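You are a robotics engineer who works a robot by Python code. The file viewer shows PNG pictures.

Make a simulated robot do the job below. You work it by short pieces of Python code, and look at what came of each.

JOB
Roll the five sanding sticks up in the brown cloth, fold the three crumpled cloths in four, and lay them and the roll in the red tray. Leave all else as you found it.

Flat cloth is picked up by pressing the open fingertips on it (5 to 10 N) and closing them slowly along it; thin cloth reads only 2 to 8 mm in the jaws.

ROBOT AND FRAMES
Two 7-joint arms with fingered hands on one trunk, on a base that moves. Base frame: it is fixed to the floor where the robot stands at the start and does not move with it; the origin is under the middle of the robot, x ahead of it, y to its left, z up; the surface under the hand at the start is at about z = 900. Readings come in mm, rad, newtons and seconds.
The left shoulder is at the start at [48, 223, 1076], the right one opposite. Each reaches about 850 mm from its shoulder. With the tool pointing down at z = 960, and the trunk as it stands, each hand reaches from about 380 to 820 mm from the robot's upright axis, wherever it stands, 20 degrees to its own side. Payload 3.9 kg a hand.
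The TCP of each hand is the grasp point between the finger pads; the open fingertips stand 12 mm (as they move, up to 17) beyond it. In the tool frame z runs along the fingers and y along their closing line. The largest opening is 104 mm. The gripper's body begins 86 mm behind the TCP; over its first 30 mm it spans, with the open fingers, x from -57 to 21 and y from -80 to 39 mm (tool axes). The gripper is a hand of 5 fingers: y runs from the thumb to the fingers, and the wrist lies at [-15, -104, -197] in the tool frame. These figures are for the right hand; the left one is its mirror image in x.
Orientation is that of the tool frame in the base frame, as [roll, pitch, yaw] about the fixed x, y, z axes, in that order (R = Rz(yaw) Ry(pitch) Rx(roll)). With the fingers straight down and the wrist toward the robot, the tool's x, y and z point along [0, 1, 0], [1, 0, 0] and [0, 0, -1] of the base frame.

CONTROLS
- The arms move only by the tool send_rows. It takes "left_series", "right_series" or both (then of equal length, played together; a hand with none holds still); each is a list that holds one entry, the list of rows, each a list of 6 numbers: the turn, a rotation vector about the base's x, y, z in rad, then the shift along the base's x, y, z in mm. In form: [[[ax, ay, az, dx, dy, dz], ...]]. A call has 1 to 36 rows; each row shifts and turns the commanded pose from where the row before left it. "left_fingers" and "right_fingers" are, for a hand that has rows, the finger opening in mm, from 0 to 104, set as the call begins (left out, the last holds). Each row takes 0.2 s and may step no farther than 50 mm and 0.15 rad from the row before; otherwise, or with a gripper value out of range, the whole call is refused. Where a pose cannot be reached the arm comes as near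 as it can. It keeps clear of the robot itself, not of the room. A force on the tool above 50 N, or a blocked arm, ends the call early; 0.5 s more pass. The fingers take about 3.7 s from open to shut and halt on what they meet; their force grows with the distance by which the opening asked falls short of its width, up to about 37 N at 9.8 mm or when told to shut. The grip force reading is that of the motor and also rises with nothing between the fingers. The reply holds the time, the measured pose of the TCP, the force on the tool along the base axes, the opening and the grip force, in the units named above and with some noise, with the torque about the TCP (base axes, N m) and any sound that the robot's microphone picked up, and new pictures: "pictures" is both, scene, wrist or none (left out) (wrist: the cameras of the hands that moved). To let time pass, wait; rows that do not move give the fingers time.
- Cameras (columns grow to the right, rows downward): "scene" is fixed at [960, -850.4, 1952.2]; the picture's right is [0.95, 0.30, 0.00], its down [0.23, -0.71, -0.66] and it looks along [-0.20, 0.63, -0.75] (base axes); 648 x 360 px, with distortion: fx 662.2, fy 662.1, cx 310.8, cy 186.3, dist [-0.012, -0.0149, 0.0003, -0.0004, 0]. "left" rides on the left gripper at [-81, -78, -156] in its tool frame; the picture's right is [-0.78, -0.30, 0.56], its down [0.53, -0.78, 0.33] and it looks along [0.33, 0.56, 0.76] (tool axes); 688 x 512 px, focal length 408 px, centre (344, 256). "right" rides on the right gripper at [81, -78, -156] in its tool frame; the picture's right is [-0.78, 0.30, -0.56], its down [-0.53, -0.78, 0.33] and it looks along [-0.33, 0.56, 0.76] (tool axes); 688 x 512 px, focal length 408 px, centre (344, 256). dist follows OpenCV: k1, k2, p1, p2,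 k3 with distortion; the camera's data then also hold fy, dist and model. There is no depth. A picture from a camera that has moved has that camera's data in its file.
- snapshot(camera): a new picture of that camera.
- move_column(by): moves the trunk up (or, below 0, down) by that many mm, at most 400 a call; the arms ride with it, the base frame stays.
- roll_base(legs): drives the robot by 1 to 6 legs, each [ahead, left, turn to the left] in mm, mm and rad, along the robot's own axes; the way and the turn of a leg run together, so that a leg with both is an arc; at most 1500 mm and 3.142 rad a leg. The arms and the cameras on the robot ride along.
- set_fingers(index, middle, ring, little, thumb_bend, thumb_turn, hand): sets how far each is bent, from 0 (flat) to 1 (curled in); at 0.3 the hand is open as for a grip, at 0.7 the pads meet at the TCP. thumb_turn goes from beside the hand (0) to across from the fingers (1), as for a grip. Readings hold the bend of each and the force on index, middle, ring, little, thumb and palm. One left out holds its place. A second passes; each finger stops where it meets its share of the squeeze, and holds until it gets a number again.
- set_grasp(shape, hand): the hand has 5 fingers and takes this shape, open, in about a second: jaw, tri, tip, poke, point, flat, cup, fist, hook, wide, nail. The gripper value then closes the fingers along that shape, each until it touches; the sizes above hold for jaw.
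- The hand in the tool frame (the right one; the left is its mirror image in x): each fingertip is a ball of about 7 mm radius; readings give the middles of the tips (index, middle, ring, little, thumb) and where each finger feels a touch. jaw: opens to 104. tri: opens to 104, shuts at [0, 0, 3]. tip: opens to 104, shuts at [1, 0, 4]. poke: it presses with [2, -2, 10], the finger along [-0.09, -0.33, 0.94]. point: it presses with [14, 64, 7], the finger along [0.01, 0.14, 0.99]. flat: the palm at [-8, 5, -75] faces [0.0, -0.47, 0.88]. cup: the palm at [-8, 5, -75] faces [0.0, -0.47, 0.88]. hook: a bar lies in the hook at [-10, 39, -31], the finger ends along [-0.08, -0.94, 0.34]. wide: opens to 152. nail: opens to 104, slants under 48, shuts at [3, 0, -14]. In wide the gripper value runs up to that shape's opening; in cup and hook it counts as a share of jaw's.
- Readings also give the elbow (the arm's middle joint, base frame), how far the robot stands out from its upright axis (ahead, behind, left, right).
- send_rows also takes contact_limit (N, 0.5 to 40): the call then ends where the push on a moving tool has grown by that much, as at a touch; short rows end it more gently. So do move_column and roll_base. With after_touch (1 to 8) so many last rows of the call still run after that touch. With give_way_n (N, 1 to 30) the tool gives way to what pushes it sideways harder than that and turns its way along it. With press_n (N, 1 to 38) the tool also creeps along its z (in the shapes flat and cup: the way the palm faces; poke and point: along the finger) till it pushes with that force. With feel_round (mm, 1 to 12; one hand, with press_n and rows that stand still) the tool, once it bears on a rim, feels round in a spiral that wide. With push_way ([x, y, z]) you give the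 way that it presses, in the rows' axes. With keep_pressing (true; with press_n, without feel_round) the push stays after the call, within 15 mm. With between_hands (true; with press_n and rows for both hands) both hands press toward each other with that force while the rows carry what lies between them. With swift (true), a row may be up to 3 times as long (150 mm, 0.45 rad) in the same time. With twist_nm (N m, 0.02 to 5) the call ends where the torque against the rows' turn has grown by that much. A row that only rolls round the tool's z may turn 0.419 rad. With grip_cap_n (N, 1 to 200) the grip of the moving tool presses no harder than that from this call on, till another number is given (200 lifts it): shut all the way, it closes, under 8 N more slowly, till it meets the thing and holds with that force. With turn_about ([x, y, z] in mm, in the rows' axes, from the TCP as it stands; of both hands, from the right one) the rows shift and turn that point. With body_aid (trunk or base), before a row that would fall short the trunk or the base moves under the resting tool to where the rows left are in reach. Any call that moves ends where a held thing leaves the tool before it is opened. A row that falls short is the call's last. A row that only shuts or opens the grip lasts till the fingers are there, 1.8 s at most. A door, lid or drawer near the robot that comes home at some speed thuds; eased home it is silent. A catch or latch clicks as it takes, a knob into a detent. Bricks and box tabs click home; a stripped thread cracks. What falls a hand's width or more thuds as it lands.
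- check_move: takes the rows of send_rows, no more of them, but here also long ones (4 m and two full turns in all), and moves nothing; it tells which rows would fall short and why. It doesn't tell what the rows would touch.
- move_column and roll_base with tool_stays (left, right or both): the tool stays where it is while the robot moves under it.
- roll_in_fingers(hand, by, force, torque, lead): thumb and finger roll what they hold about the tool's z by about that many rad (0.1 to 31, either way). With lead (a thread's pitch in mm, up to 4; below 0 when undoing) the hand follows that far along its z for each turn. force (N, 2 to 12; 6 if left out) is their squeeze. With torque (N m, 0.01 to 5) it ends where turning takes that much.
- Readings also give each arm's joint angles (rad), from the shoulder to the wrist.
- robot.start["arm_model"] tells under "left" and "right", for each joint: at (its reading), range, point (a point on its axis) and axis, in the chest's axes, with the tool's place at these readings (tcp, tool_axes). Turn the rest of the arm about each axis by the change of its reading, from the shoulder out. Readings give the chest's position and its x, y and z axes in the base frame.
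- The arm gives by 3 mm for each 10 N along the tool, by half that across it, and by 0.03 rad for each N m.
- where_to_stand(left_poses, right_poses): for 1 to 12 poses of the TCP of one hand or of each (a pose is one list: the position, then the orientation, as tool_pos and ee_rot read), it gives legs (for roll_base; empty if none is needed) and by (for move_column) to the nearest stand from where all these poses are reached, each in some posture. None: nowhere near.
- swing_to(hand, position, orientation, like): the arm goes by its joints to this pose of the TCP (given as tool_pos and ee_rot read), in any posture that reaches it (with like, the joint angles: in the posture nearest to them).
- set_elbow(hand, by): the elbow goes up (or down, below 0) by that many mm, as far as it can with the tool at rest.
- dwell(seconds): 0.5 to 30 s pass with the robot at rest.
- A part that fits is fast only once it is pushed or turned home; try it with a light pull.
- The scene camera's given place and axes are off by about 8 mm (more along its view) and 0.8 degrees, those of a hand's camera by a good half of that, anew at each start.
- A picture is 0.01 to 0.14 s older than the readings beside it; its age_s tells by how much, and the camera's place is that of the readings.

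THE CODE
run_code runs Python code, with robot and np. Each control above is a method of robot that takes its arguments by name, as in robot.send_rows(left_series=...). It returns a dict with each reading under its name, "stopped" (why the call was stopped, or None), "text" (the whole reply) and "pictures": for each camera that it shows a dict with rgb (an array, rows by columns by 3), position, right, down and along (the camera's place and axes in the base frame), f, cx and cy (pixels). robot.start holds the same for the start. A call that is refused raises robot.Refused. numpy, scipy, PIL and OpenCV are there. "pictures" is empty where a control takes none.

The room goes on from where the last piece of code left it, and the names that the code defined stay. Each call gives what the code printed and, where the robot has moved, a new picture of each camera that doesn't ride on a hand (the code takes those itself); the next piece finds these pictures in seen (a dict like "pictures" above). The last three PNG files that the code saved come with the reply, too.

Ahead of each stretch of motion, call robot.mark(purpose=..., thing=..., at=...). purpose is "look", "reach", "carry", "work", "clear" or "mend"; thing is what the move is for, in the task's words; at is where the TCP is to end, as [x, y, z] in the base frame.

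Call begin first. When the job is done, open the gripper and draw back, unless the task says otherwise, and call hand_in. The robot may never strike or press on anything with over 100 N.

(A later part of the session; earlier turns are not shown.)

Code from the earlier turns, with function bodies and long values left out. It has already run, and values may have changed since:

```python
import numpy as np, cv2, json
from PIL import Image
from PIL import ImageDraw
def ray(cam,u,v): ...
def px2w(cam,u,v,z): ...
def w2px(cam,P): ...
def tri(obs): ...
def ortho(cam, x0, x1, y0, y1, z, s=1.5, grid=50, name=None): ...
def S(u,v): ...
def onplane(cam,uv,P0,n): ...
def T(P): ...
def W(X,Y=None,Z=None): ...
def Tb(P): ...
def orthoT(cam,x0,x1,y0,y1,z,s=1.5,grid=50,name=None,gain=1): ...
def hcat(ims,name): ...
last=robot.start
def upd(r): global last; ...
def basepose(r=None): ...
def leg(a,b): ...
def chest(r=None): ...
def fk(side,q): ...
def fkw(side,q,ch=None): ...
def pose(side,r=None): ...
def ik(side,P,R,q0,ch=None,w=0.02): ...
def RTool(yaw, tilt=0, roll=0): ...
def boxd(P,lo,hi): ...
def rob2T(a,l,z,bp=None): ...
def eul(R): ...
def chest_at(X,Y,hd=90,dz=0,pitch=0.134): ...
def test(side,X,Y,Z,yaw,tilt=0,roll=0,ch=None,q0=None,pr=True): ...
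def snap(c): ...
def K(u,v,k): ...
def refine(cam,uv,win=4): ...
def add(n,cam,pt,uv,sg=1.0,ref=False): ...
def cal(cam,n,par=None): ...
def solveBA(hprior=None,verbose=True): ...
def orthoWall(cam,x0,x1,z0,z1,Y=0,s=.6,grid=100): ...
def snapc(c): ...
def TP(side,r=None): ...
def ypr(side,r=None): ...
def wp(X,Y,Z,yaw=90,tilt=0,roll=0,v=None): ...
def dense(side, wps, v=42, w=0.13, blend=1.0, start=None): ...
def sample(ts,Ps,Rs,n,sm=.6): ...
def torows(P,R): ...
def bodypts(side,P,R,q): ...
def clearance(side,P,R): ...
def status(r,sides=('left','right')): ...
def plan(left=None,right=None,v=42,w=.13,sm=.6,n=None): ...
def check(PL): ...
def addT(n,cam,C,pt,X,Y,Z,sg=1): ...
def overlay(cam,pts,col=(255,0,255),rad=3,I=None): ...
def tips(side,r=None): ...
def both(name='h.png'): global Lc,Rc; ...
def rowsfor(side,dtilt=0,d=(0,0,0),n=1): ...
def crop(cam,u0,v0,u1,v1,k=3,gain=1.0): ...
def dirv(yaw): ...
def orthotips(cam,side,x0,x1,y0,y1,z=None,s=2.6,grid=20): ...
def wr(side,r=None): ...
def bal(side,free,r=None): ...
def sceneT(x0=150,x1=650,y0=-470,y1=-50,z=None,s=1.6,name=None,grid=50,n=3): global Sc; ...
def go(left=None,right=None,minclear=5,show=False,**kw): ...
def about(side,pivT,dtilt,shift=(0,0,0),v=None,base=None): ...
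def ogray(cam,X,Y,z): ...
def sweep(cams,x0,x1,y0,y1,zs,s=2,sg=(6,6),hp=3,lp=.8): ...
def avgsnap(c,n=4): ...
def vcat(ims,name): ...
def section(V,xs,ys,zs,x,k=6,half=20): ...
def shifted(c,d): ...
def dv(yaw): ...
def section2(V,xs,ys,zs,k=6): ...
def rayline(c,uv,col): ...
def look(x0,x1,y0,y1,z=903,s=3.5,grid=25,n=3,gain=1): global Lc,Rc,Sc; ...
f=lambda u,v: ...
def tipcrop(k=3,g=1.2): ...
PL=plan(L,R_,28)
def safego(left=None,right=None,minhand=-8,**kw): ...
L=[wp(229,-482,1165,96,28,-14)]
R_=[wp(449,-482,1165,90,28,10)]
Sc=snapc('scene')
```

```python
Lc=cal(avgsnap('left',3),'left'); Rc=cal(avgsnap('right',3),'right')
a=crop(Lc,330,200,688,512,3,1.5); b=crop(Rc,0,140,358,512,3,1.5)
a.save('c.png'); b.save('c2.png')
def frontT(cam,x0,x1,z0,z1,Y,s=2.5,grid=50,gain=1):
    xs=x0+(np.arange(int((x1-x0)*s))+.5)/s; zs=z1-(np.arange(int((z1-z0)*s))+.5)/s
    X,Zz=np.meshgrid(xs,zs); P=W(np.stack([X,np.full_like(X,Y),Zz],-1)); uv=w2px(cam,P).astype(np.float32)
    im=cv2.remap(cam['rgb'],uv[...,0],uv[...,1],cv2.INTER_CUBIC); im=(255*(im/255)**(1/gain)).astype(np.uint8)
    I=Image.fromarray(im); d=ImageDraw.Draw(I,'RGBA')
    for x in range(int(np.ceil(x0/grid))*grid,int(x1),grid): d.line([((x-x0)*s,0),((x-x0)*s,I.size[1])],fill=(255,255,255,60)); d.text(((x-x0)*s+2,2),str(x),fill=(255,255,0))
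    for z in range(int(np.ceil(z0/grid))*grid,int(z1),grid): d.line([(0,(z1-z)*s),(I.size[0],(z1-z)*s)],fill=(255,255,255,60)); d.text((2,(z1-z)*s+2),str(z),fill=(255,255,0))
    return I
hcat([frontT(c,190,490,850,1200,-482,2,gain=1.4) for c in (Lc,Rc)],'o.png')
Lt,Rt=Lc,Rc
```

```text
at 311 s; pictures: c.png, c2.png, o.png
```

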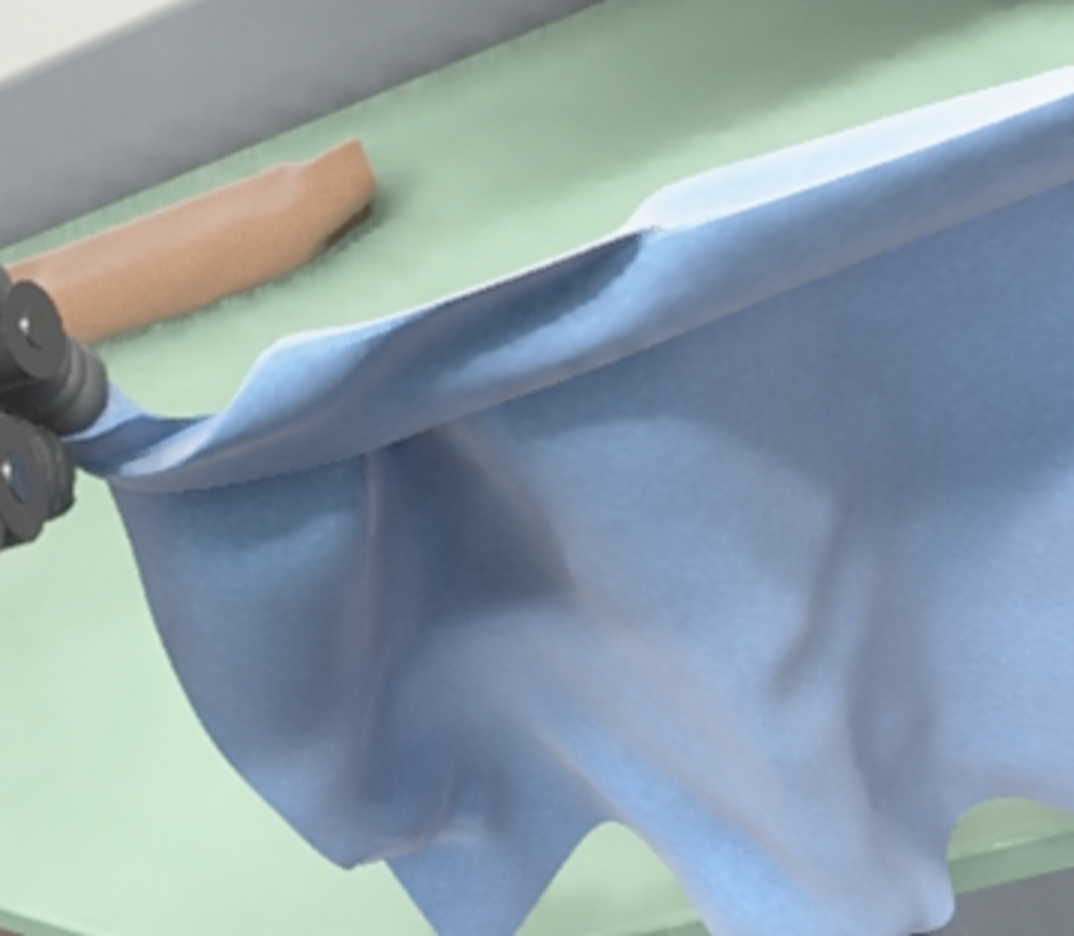

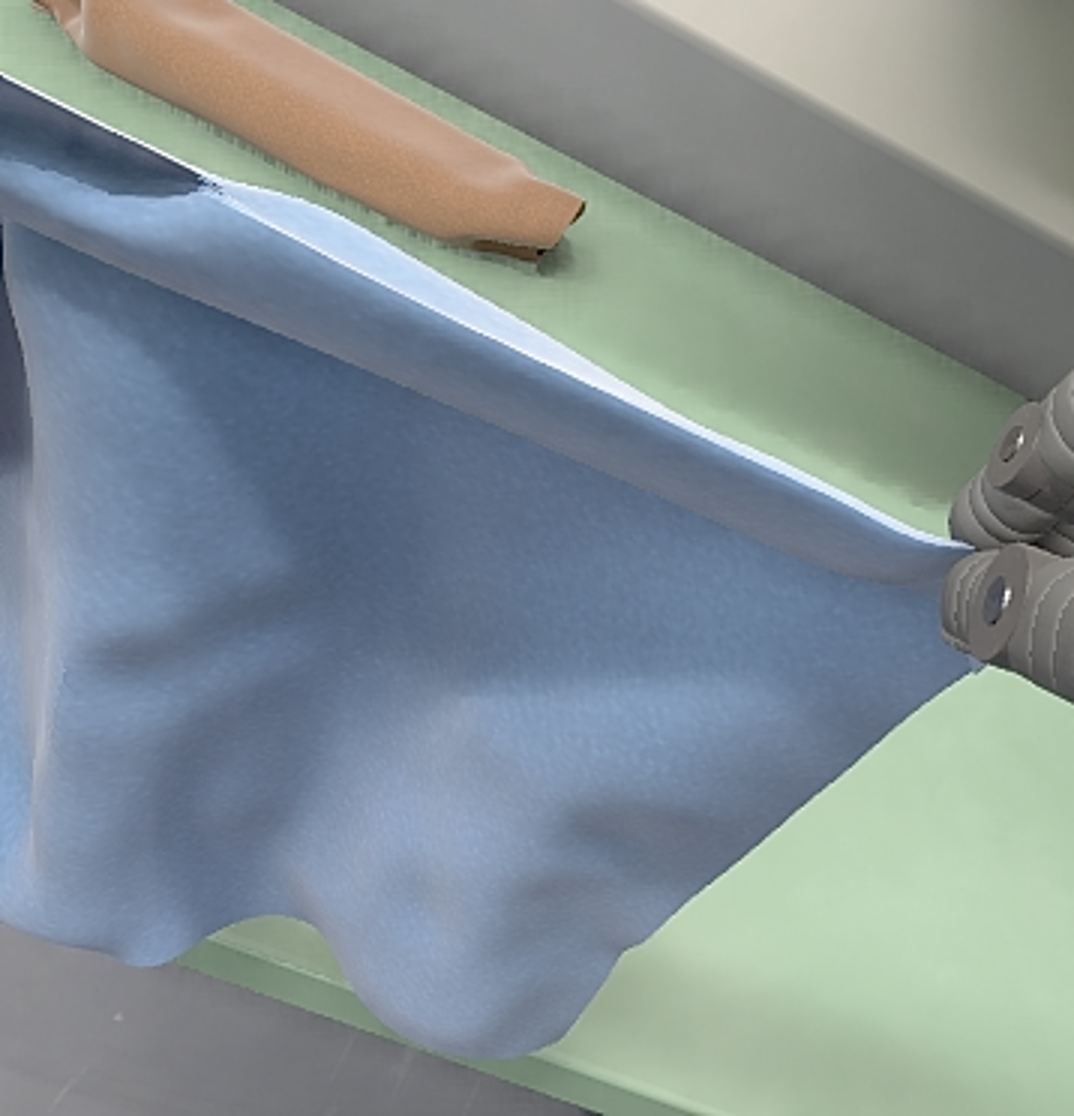

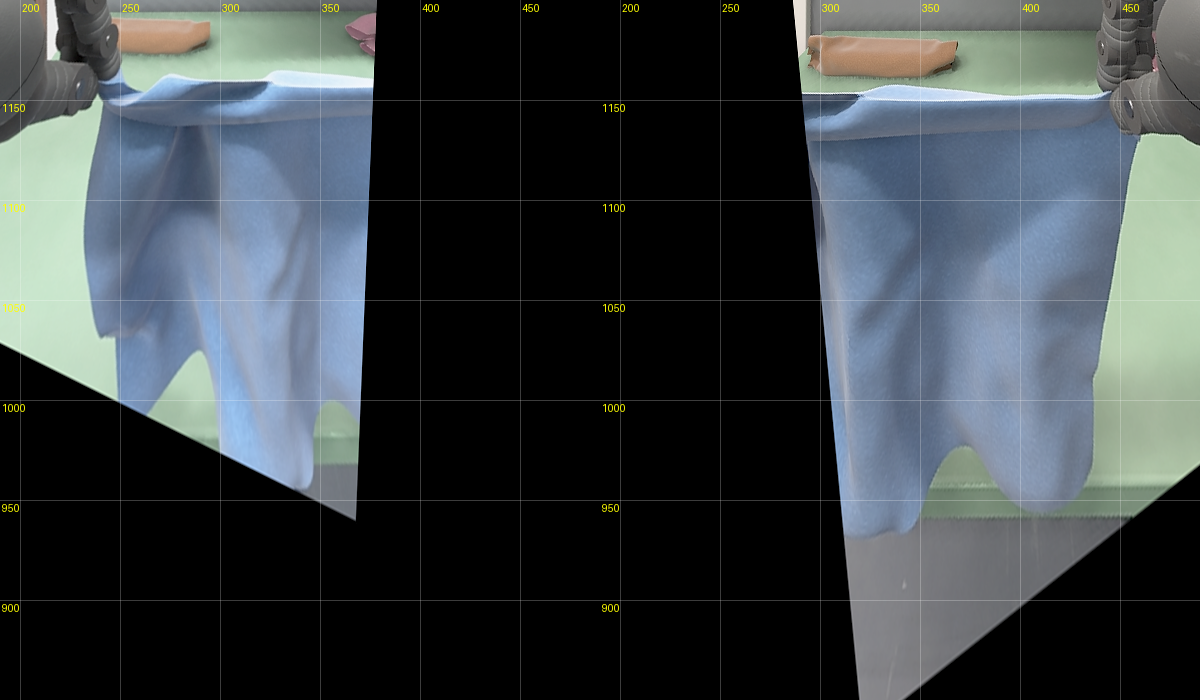

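```python
XL,XR=230,448
path=[(-497,1090,12,None),(-492,990,0,None),(-468,945,0,None),(-420,934,4,None),(-235,934,10,None)]
L=[wp(XL,Y,Zz,97,t,-12,v) for Y,Zz,t,v in path]; R_=[wp(XR,Y,Zz,91,t,9,v) for Y,Zz,t,v in path]
r=safego(left=L,right=R_,v=26)
both('h.png'); sceneT(150,600,-520,-150,s=2.4,name='s.png')
```

```text
left T [ 230.4 -234.7  932.9] ypr [ 96.8  10.1 -11.7] F [0.6, 0.6, -0.4] w 0.0 g 20.2 ff [0.0, 0.0, 0.1, 0.0, 0.0, 0.1]
right T [ 448.5 -235.3  934.2] ypr [91.1  9.9  9. ] F [-1.6, 0.2, -0.1] w 0.0 g 19.9 ff [0.1, 0.0, 0.0, 0.0, 0.0, 0.1]
t 315.7 stopped None ["left joints allow a turn about the tool's z of: [0.698, -1.92]", "right joints allow a turn about the tool's z of: [1.92, -0.524]"]
at 316 s; pictures: scene, h.png, s.png
```

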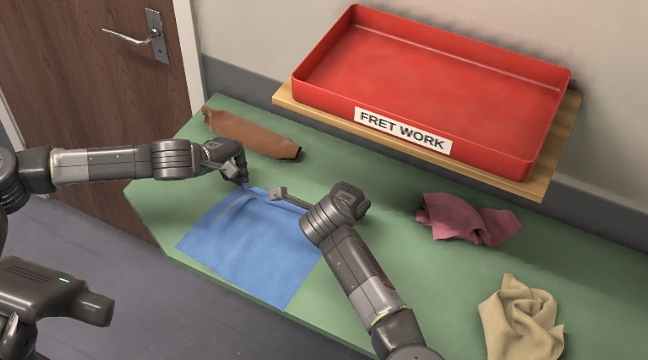

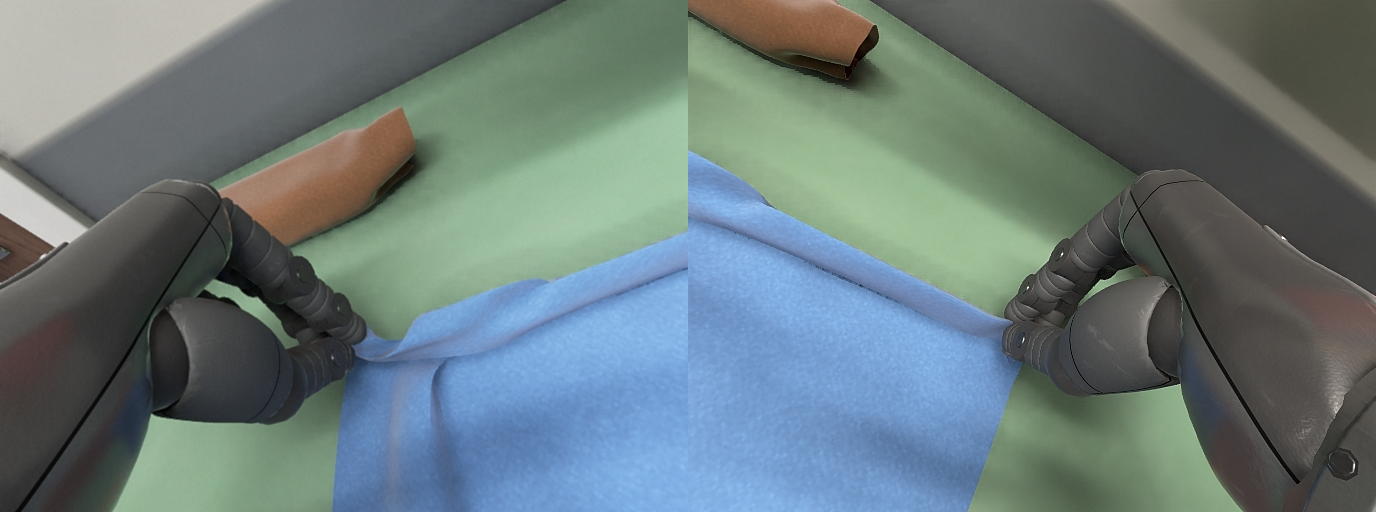

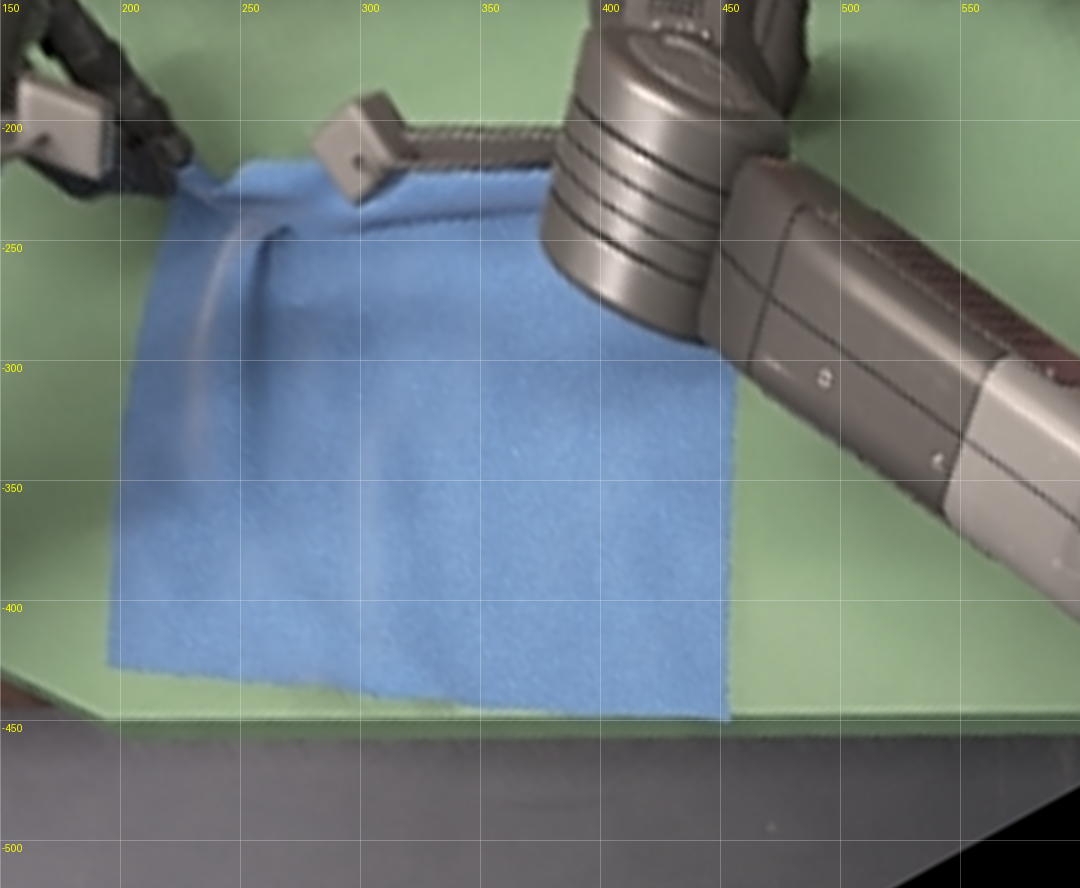

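```python
L=[wp(229,-218,934,97,10,-12),wp(228,-222,950,97,8,-12),wp(227,-250,978,97,4,-12),wp(225,-305,992,97,-2,-11)]
R_=[wp(447,-210,934,91,10,9),wp(446,-215,950,91,8,9),wp(445,-247,978,91,4,9),wp(443,-308,992,91,-2,9)]
r=safego(left=L,right=R_,v=14,sm=.4)
both('h.png'); sceneT(150,600,-520,-150,s=2.4,name='s.png')
```

```text
left T [ 224.9 -305.2  991.5] ypr [ 97.1  -1.8 -11.2] F [0.2, 0.6, -0.8] w 0.0 g 19.5 ff [0.0, 0.1, 0.1, 0.0, 0.0, 0.0]
right T [ 443.4 -307.7  991.7] ypr [90.8 -1.6  9.1] F [-0.8, 0.4, -0.2] w 0.0 g 20.3 ff [0.1, 0.0, 0.0, 0.0, 0.0, 0.0]
t 318.5 stopped None ["left joints allow a turn about the tool's z of: [0.698, -1.92]", "right joints allow a turn about the tool's z of: [1.92, -0.698]"]
at 319 s; pictures: scene, h.png, s.png
```

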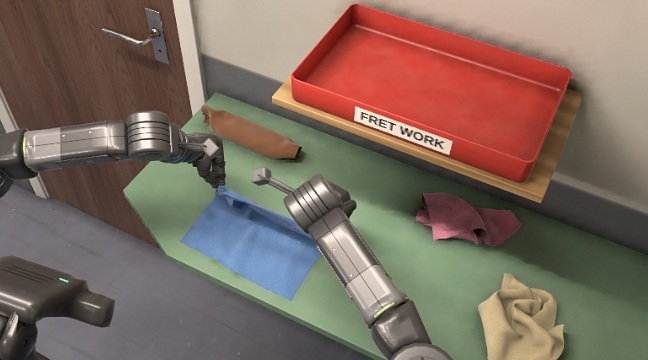

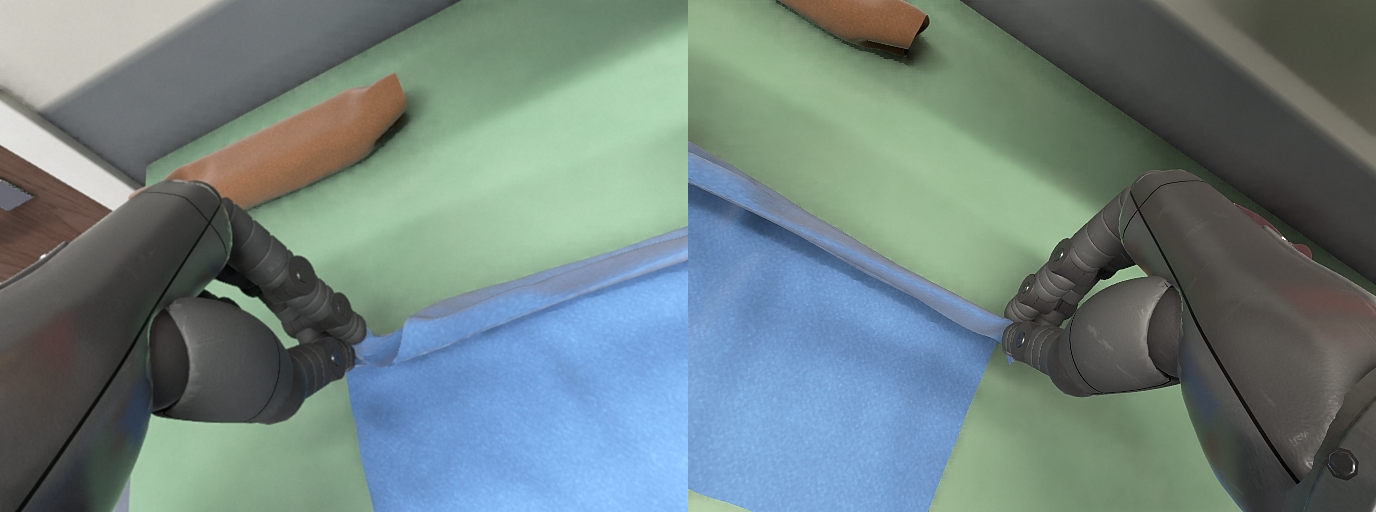

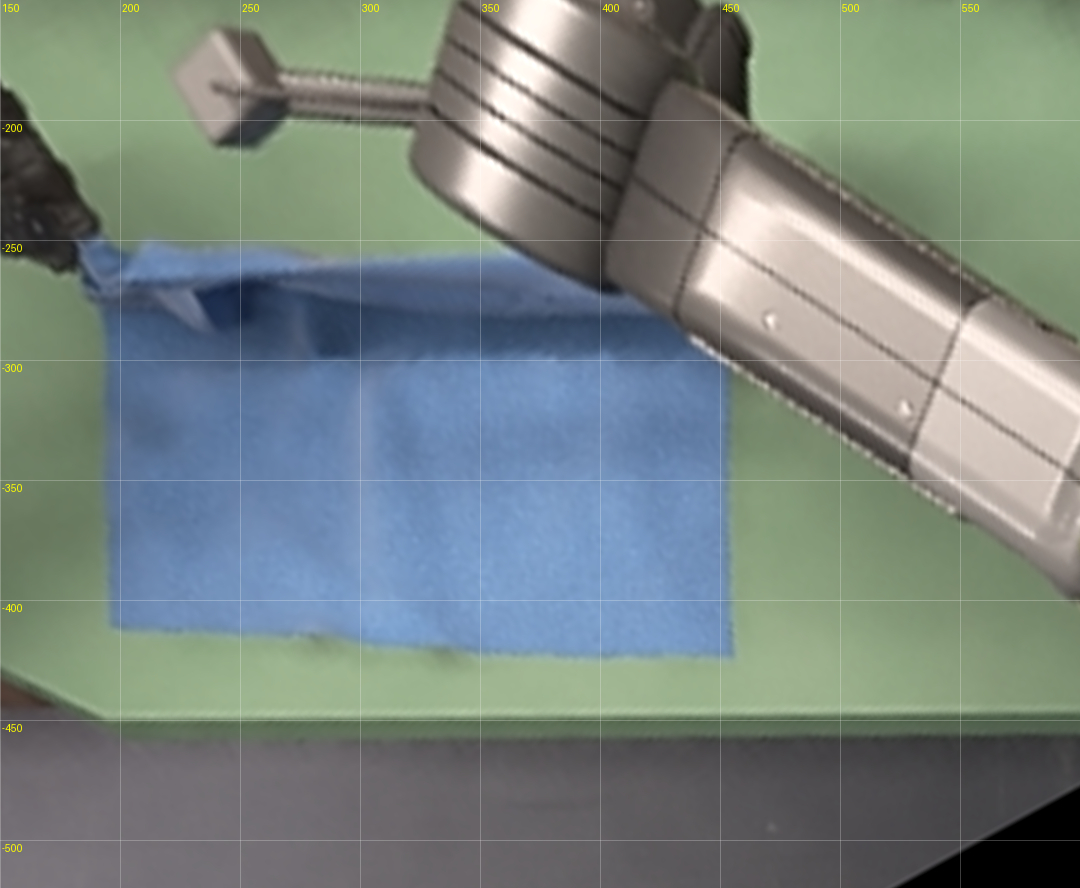

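```python
L=[wp(222,-355,978,98,-7,-11),wp(220,-392,940,100,-13,-12)]
R_=[wp(441,-358,978,91,-7,10),wp(439,-395,940,91,-13,12)]
r=safego(left=L,right=R_,v=14)
look(170,490,-450,-270,z=903,s=3.4); sceneT(150,600,-520,-150,s=2.4,name='s.png')
```

```text
left T [ 219.9 -391.7  940.5] ypr [ 99.9 -13.1 -11.7] F [-0.3, 0.3, -0.2] w 0.0 g 19.4 ff [0.0, 0.0, 0.0, 0.0, 0.0, 0.0]
right T [ 439.  -394.9  940.6] ypr [ 91.  -12.9  11.6] F [-0.3, 0.3, 0.0] w 0.0 g 20.0 ff [0.0, 0.0, 0.0, 0.1, 0.1, 0.0]
t 321.1 stopped None ["left joints allow a turn about the tool's z of: [0.873, -5.411]", "right joints allow a turn about the tool's z of: [2.443, -0.873]"]
at 321 s; pictures: scene, h.png, o.png, s.png
```

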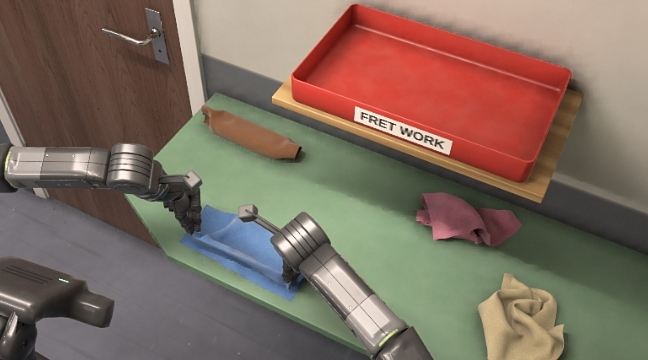

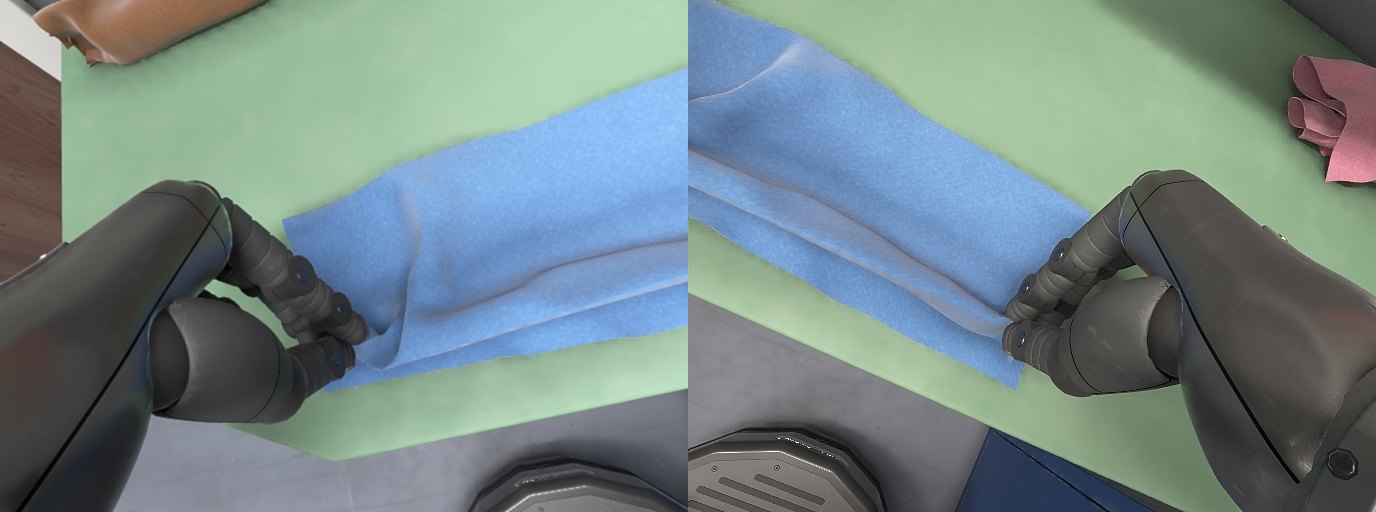

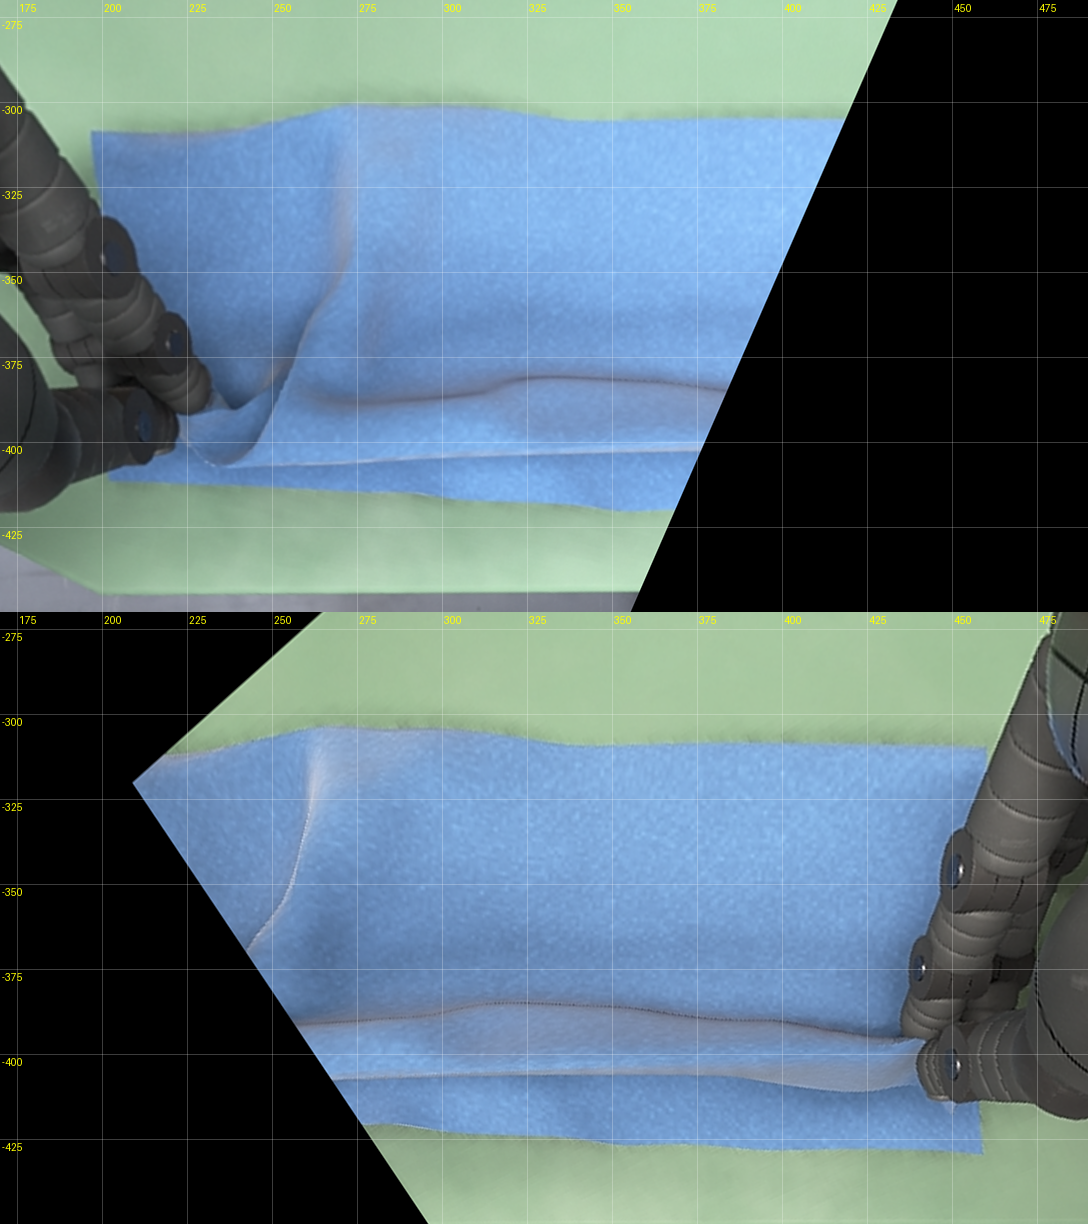

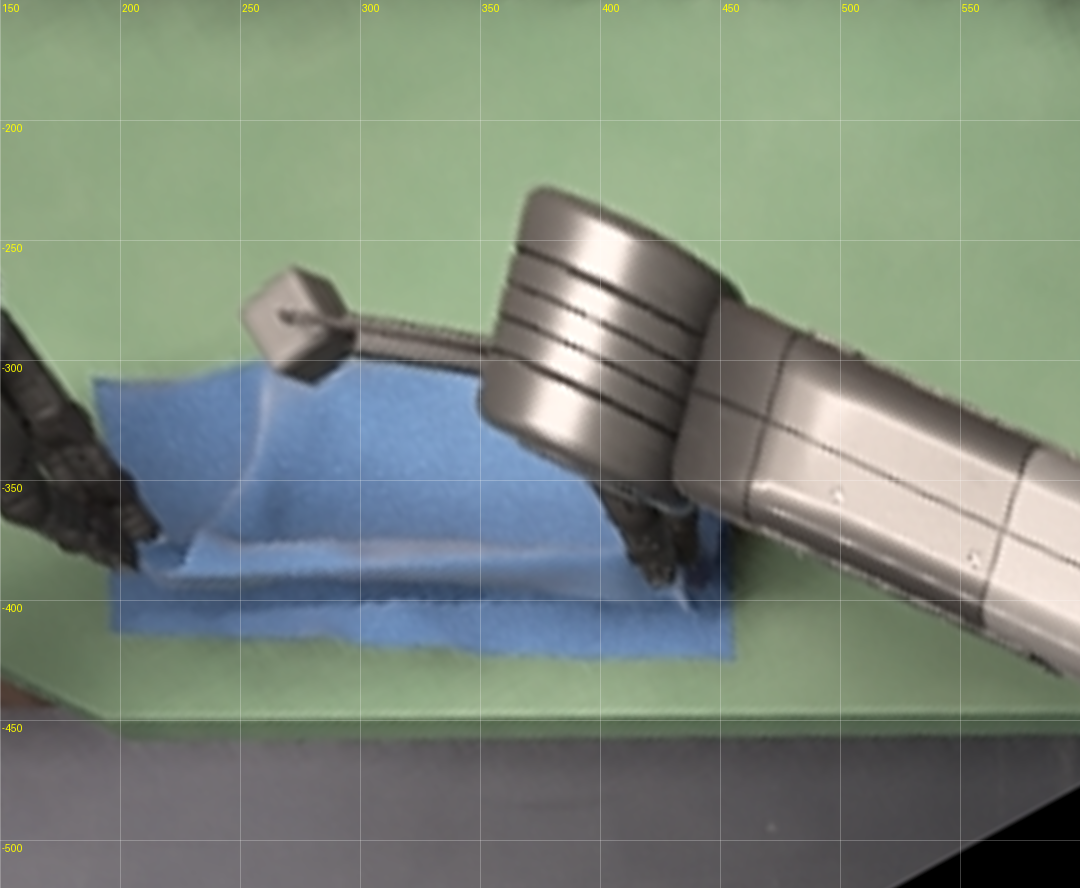

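```python
L=[wp(223,-345,975,99,-8,-12),wp(226,-300,975,99,-4,-12),wp(226,-272,964,99,-2,-12),wp(224,-300,970,100,-6,-12),wp(222,-338,952,101,-11,-12),wp(221,-354,926,102,-14,-13)]
R_=[wp(440,-352,980,91,-8,12),wp(443,-310,982,91,-4,12),wp(444,-284,975,91,-2,12),wp(442,-320,979,91,-6,12),wp(439,-364,956,91,-11,12),wp(438,-382,926,91,-14,13)]
r=safego(left=L,right=R_,v=15,sm=.4)
look(170,490,-450,-270,z=903,s=3.4); sceneT(150,600,-520,-150,s=2.4,name='s.png')
```

```text
left T [ 220.7 -354.4  926.2] ypr [102.1 -13.8 -13. ] F [-0.3, 0.5, -0.2] w 0.0 g 19.9 ff [0.2, 0.0, 0.1, 0.0, 0.0, 0.0]
right T [ 438.1 -382.3  925.7] ypr [ 91.  -14.3  13.3] F [0.1, 0.0, 0.2] w 0.0 g 20.4 ff [0.1, 0.1, 0.1, 0.0, 0.0, 0.0]
t 325.2 stopped None ["left joints allow a turn about the tool's z of: [0.873, -2.094]", "right joints allow a turn about the tool's z of: [2.269, -0.698]"]
at 325 s; pictures: scene, h.png, o.png, s.png
```

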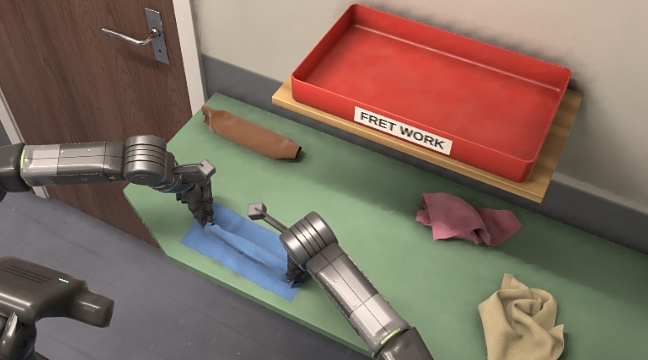

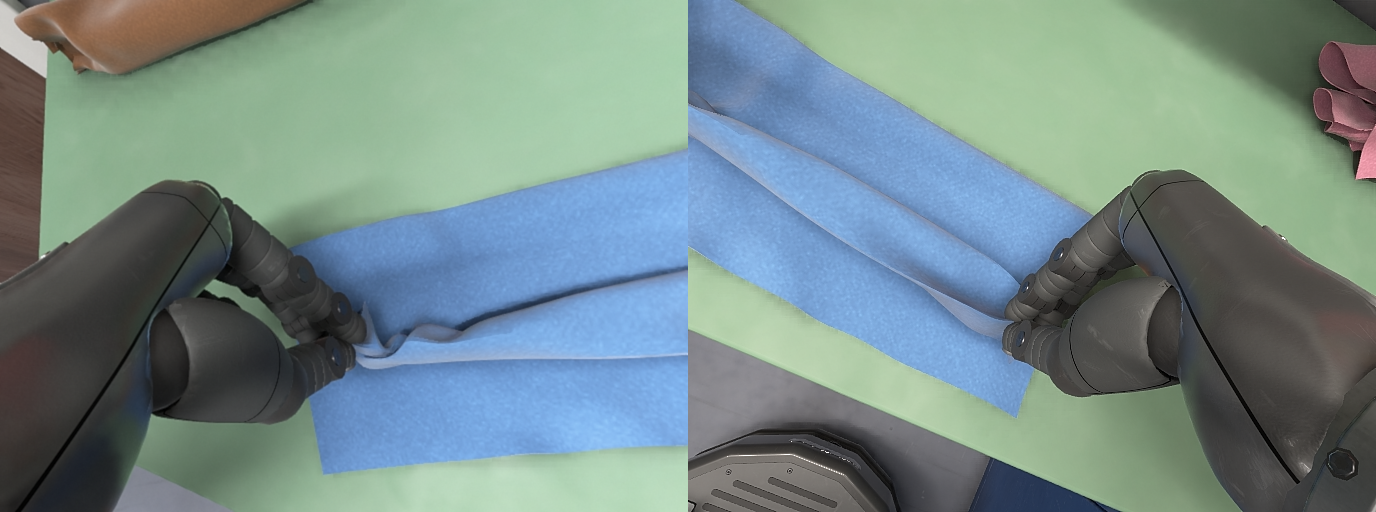

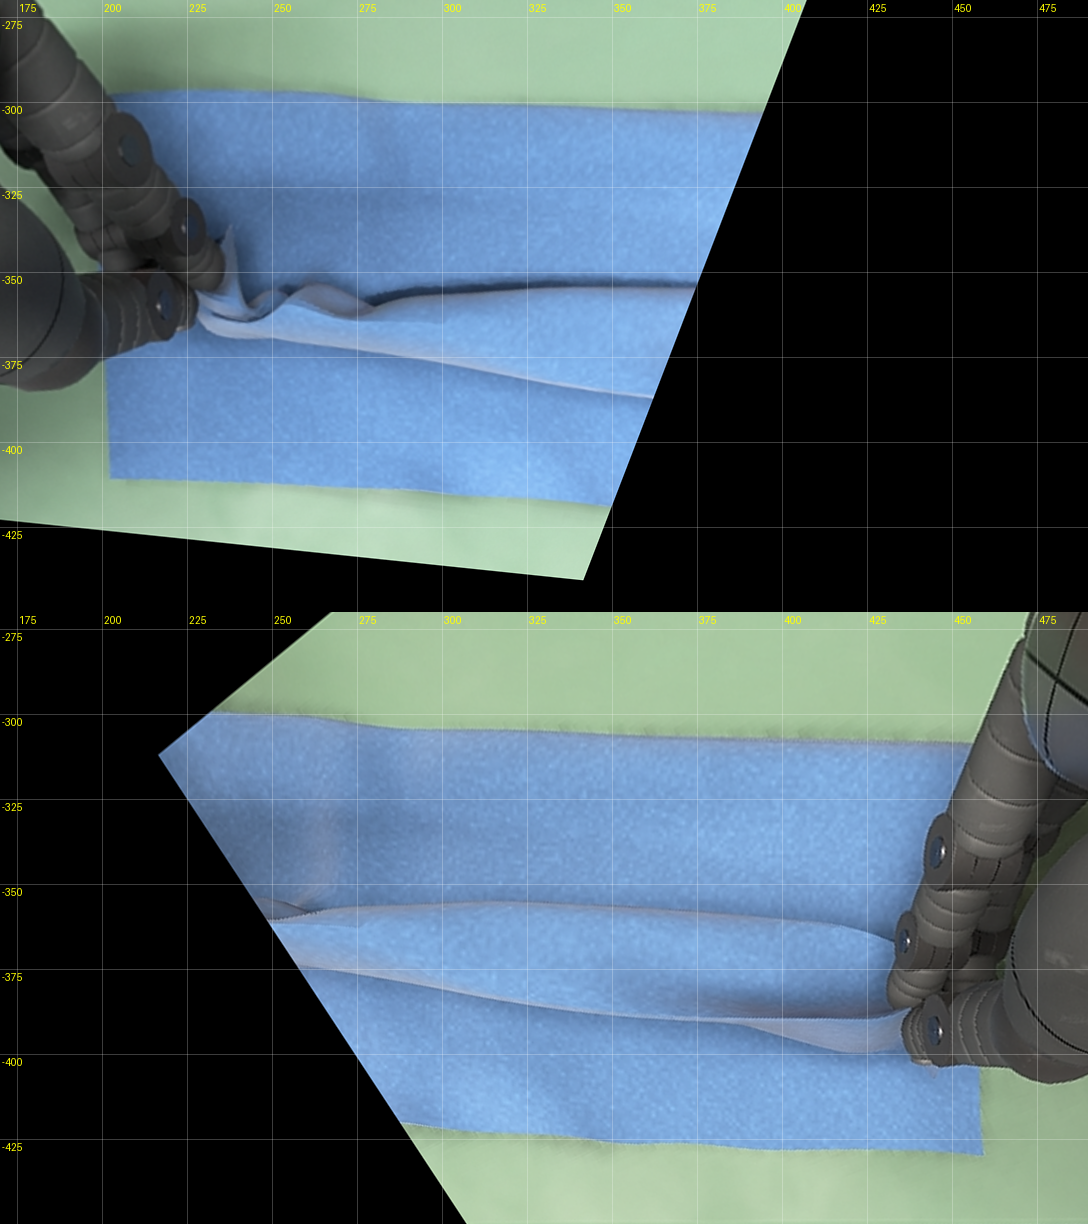

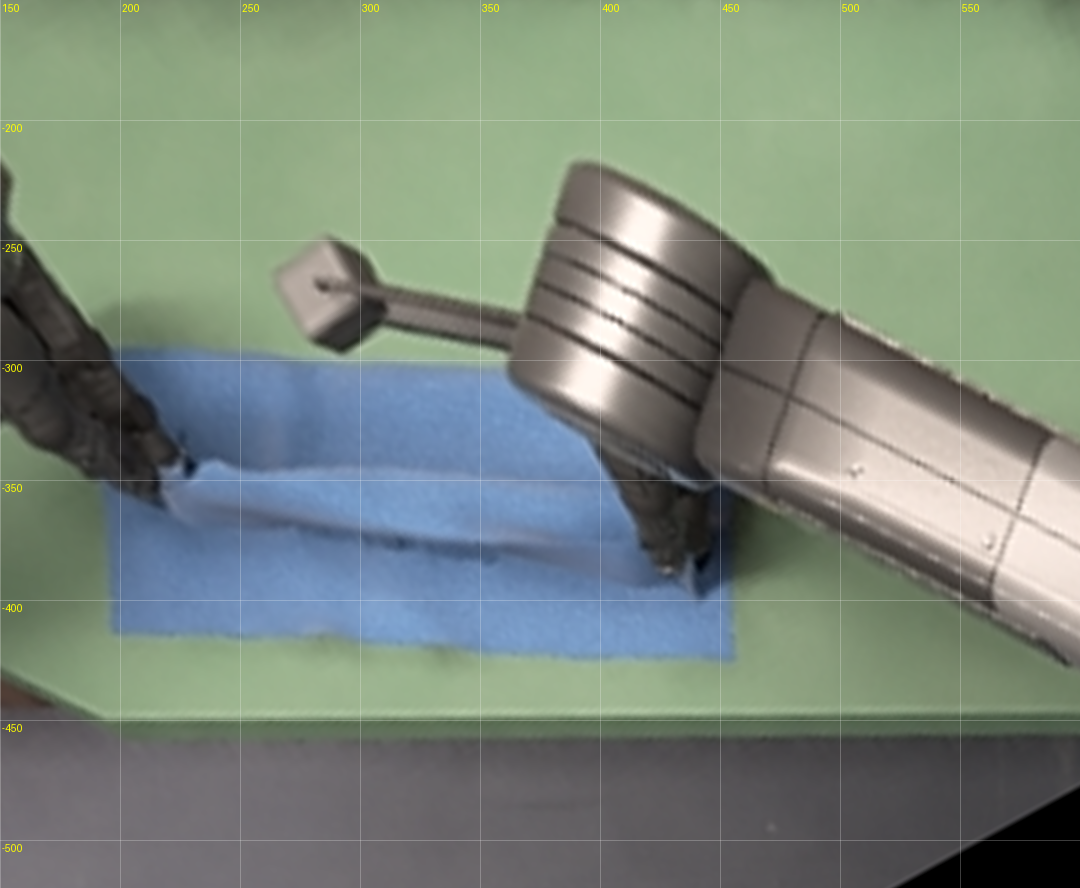

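```python
r=safego(left=[wp(219,-372,926,102,-16,-13),wp(218,-376,917,102,-16,-13)],right=[wp(438,-394,926,91,-16,13),wp(438,-396,917,91,-16,13)],v=8,quiet=True)
robot.mark(purpose='clear',thing='blue cloth',at=W(200,-380,990).tolist())
r=safego(left=[wp(216,-382,922,102,-12,-13)],right=[wp(440,-402,922,91,-12,13)],lf=36,rf=36,n=6,quiet=True)
r=safego(left=[wp(208,-390,950,100,-6,-10),wp(190,-390,1005,95,0,-6)],right=[wp(448,-410,950,90,-6,10),wp(470,-405,1005,88,0,6)],v=25)
look(170,490,-460,-270,z=903,s=3.4); sceneT(150,600,-520,-150,s=2.4,name='s.png')
```

```text
left T [ 189.8 -389.9 1004.9] ypr [94.7  0.2 -6.1] F [-0.7, 0.7, -0.4] w 36.3 g 0.1 ff [0.0, 0.1, 0.1, 0.0, 0.0, 0.1]
right T [ 470.1 -405.2 1004.3] ypr [88.1 -0.   6.3] F [0.1, 0.1, -0.1] w 35.7 g 0.0 ff [0.0, 0.0, 0.0, 0.1, 0.0, 0.0]
t 330.2 stopped None ["left joints allow a turn about the tool's z of: [0.873, -5.411]", "right joints allow a turn about the tool's z of: [5.411, -0.873]"]
at 330 s; pictures: scene, h.png, o.png, s.png
```

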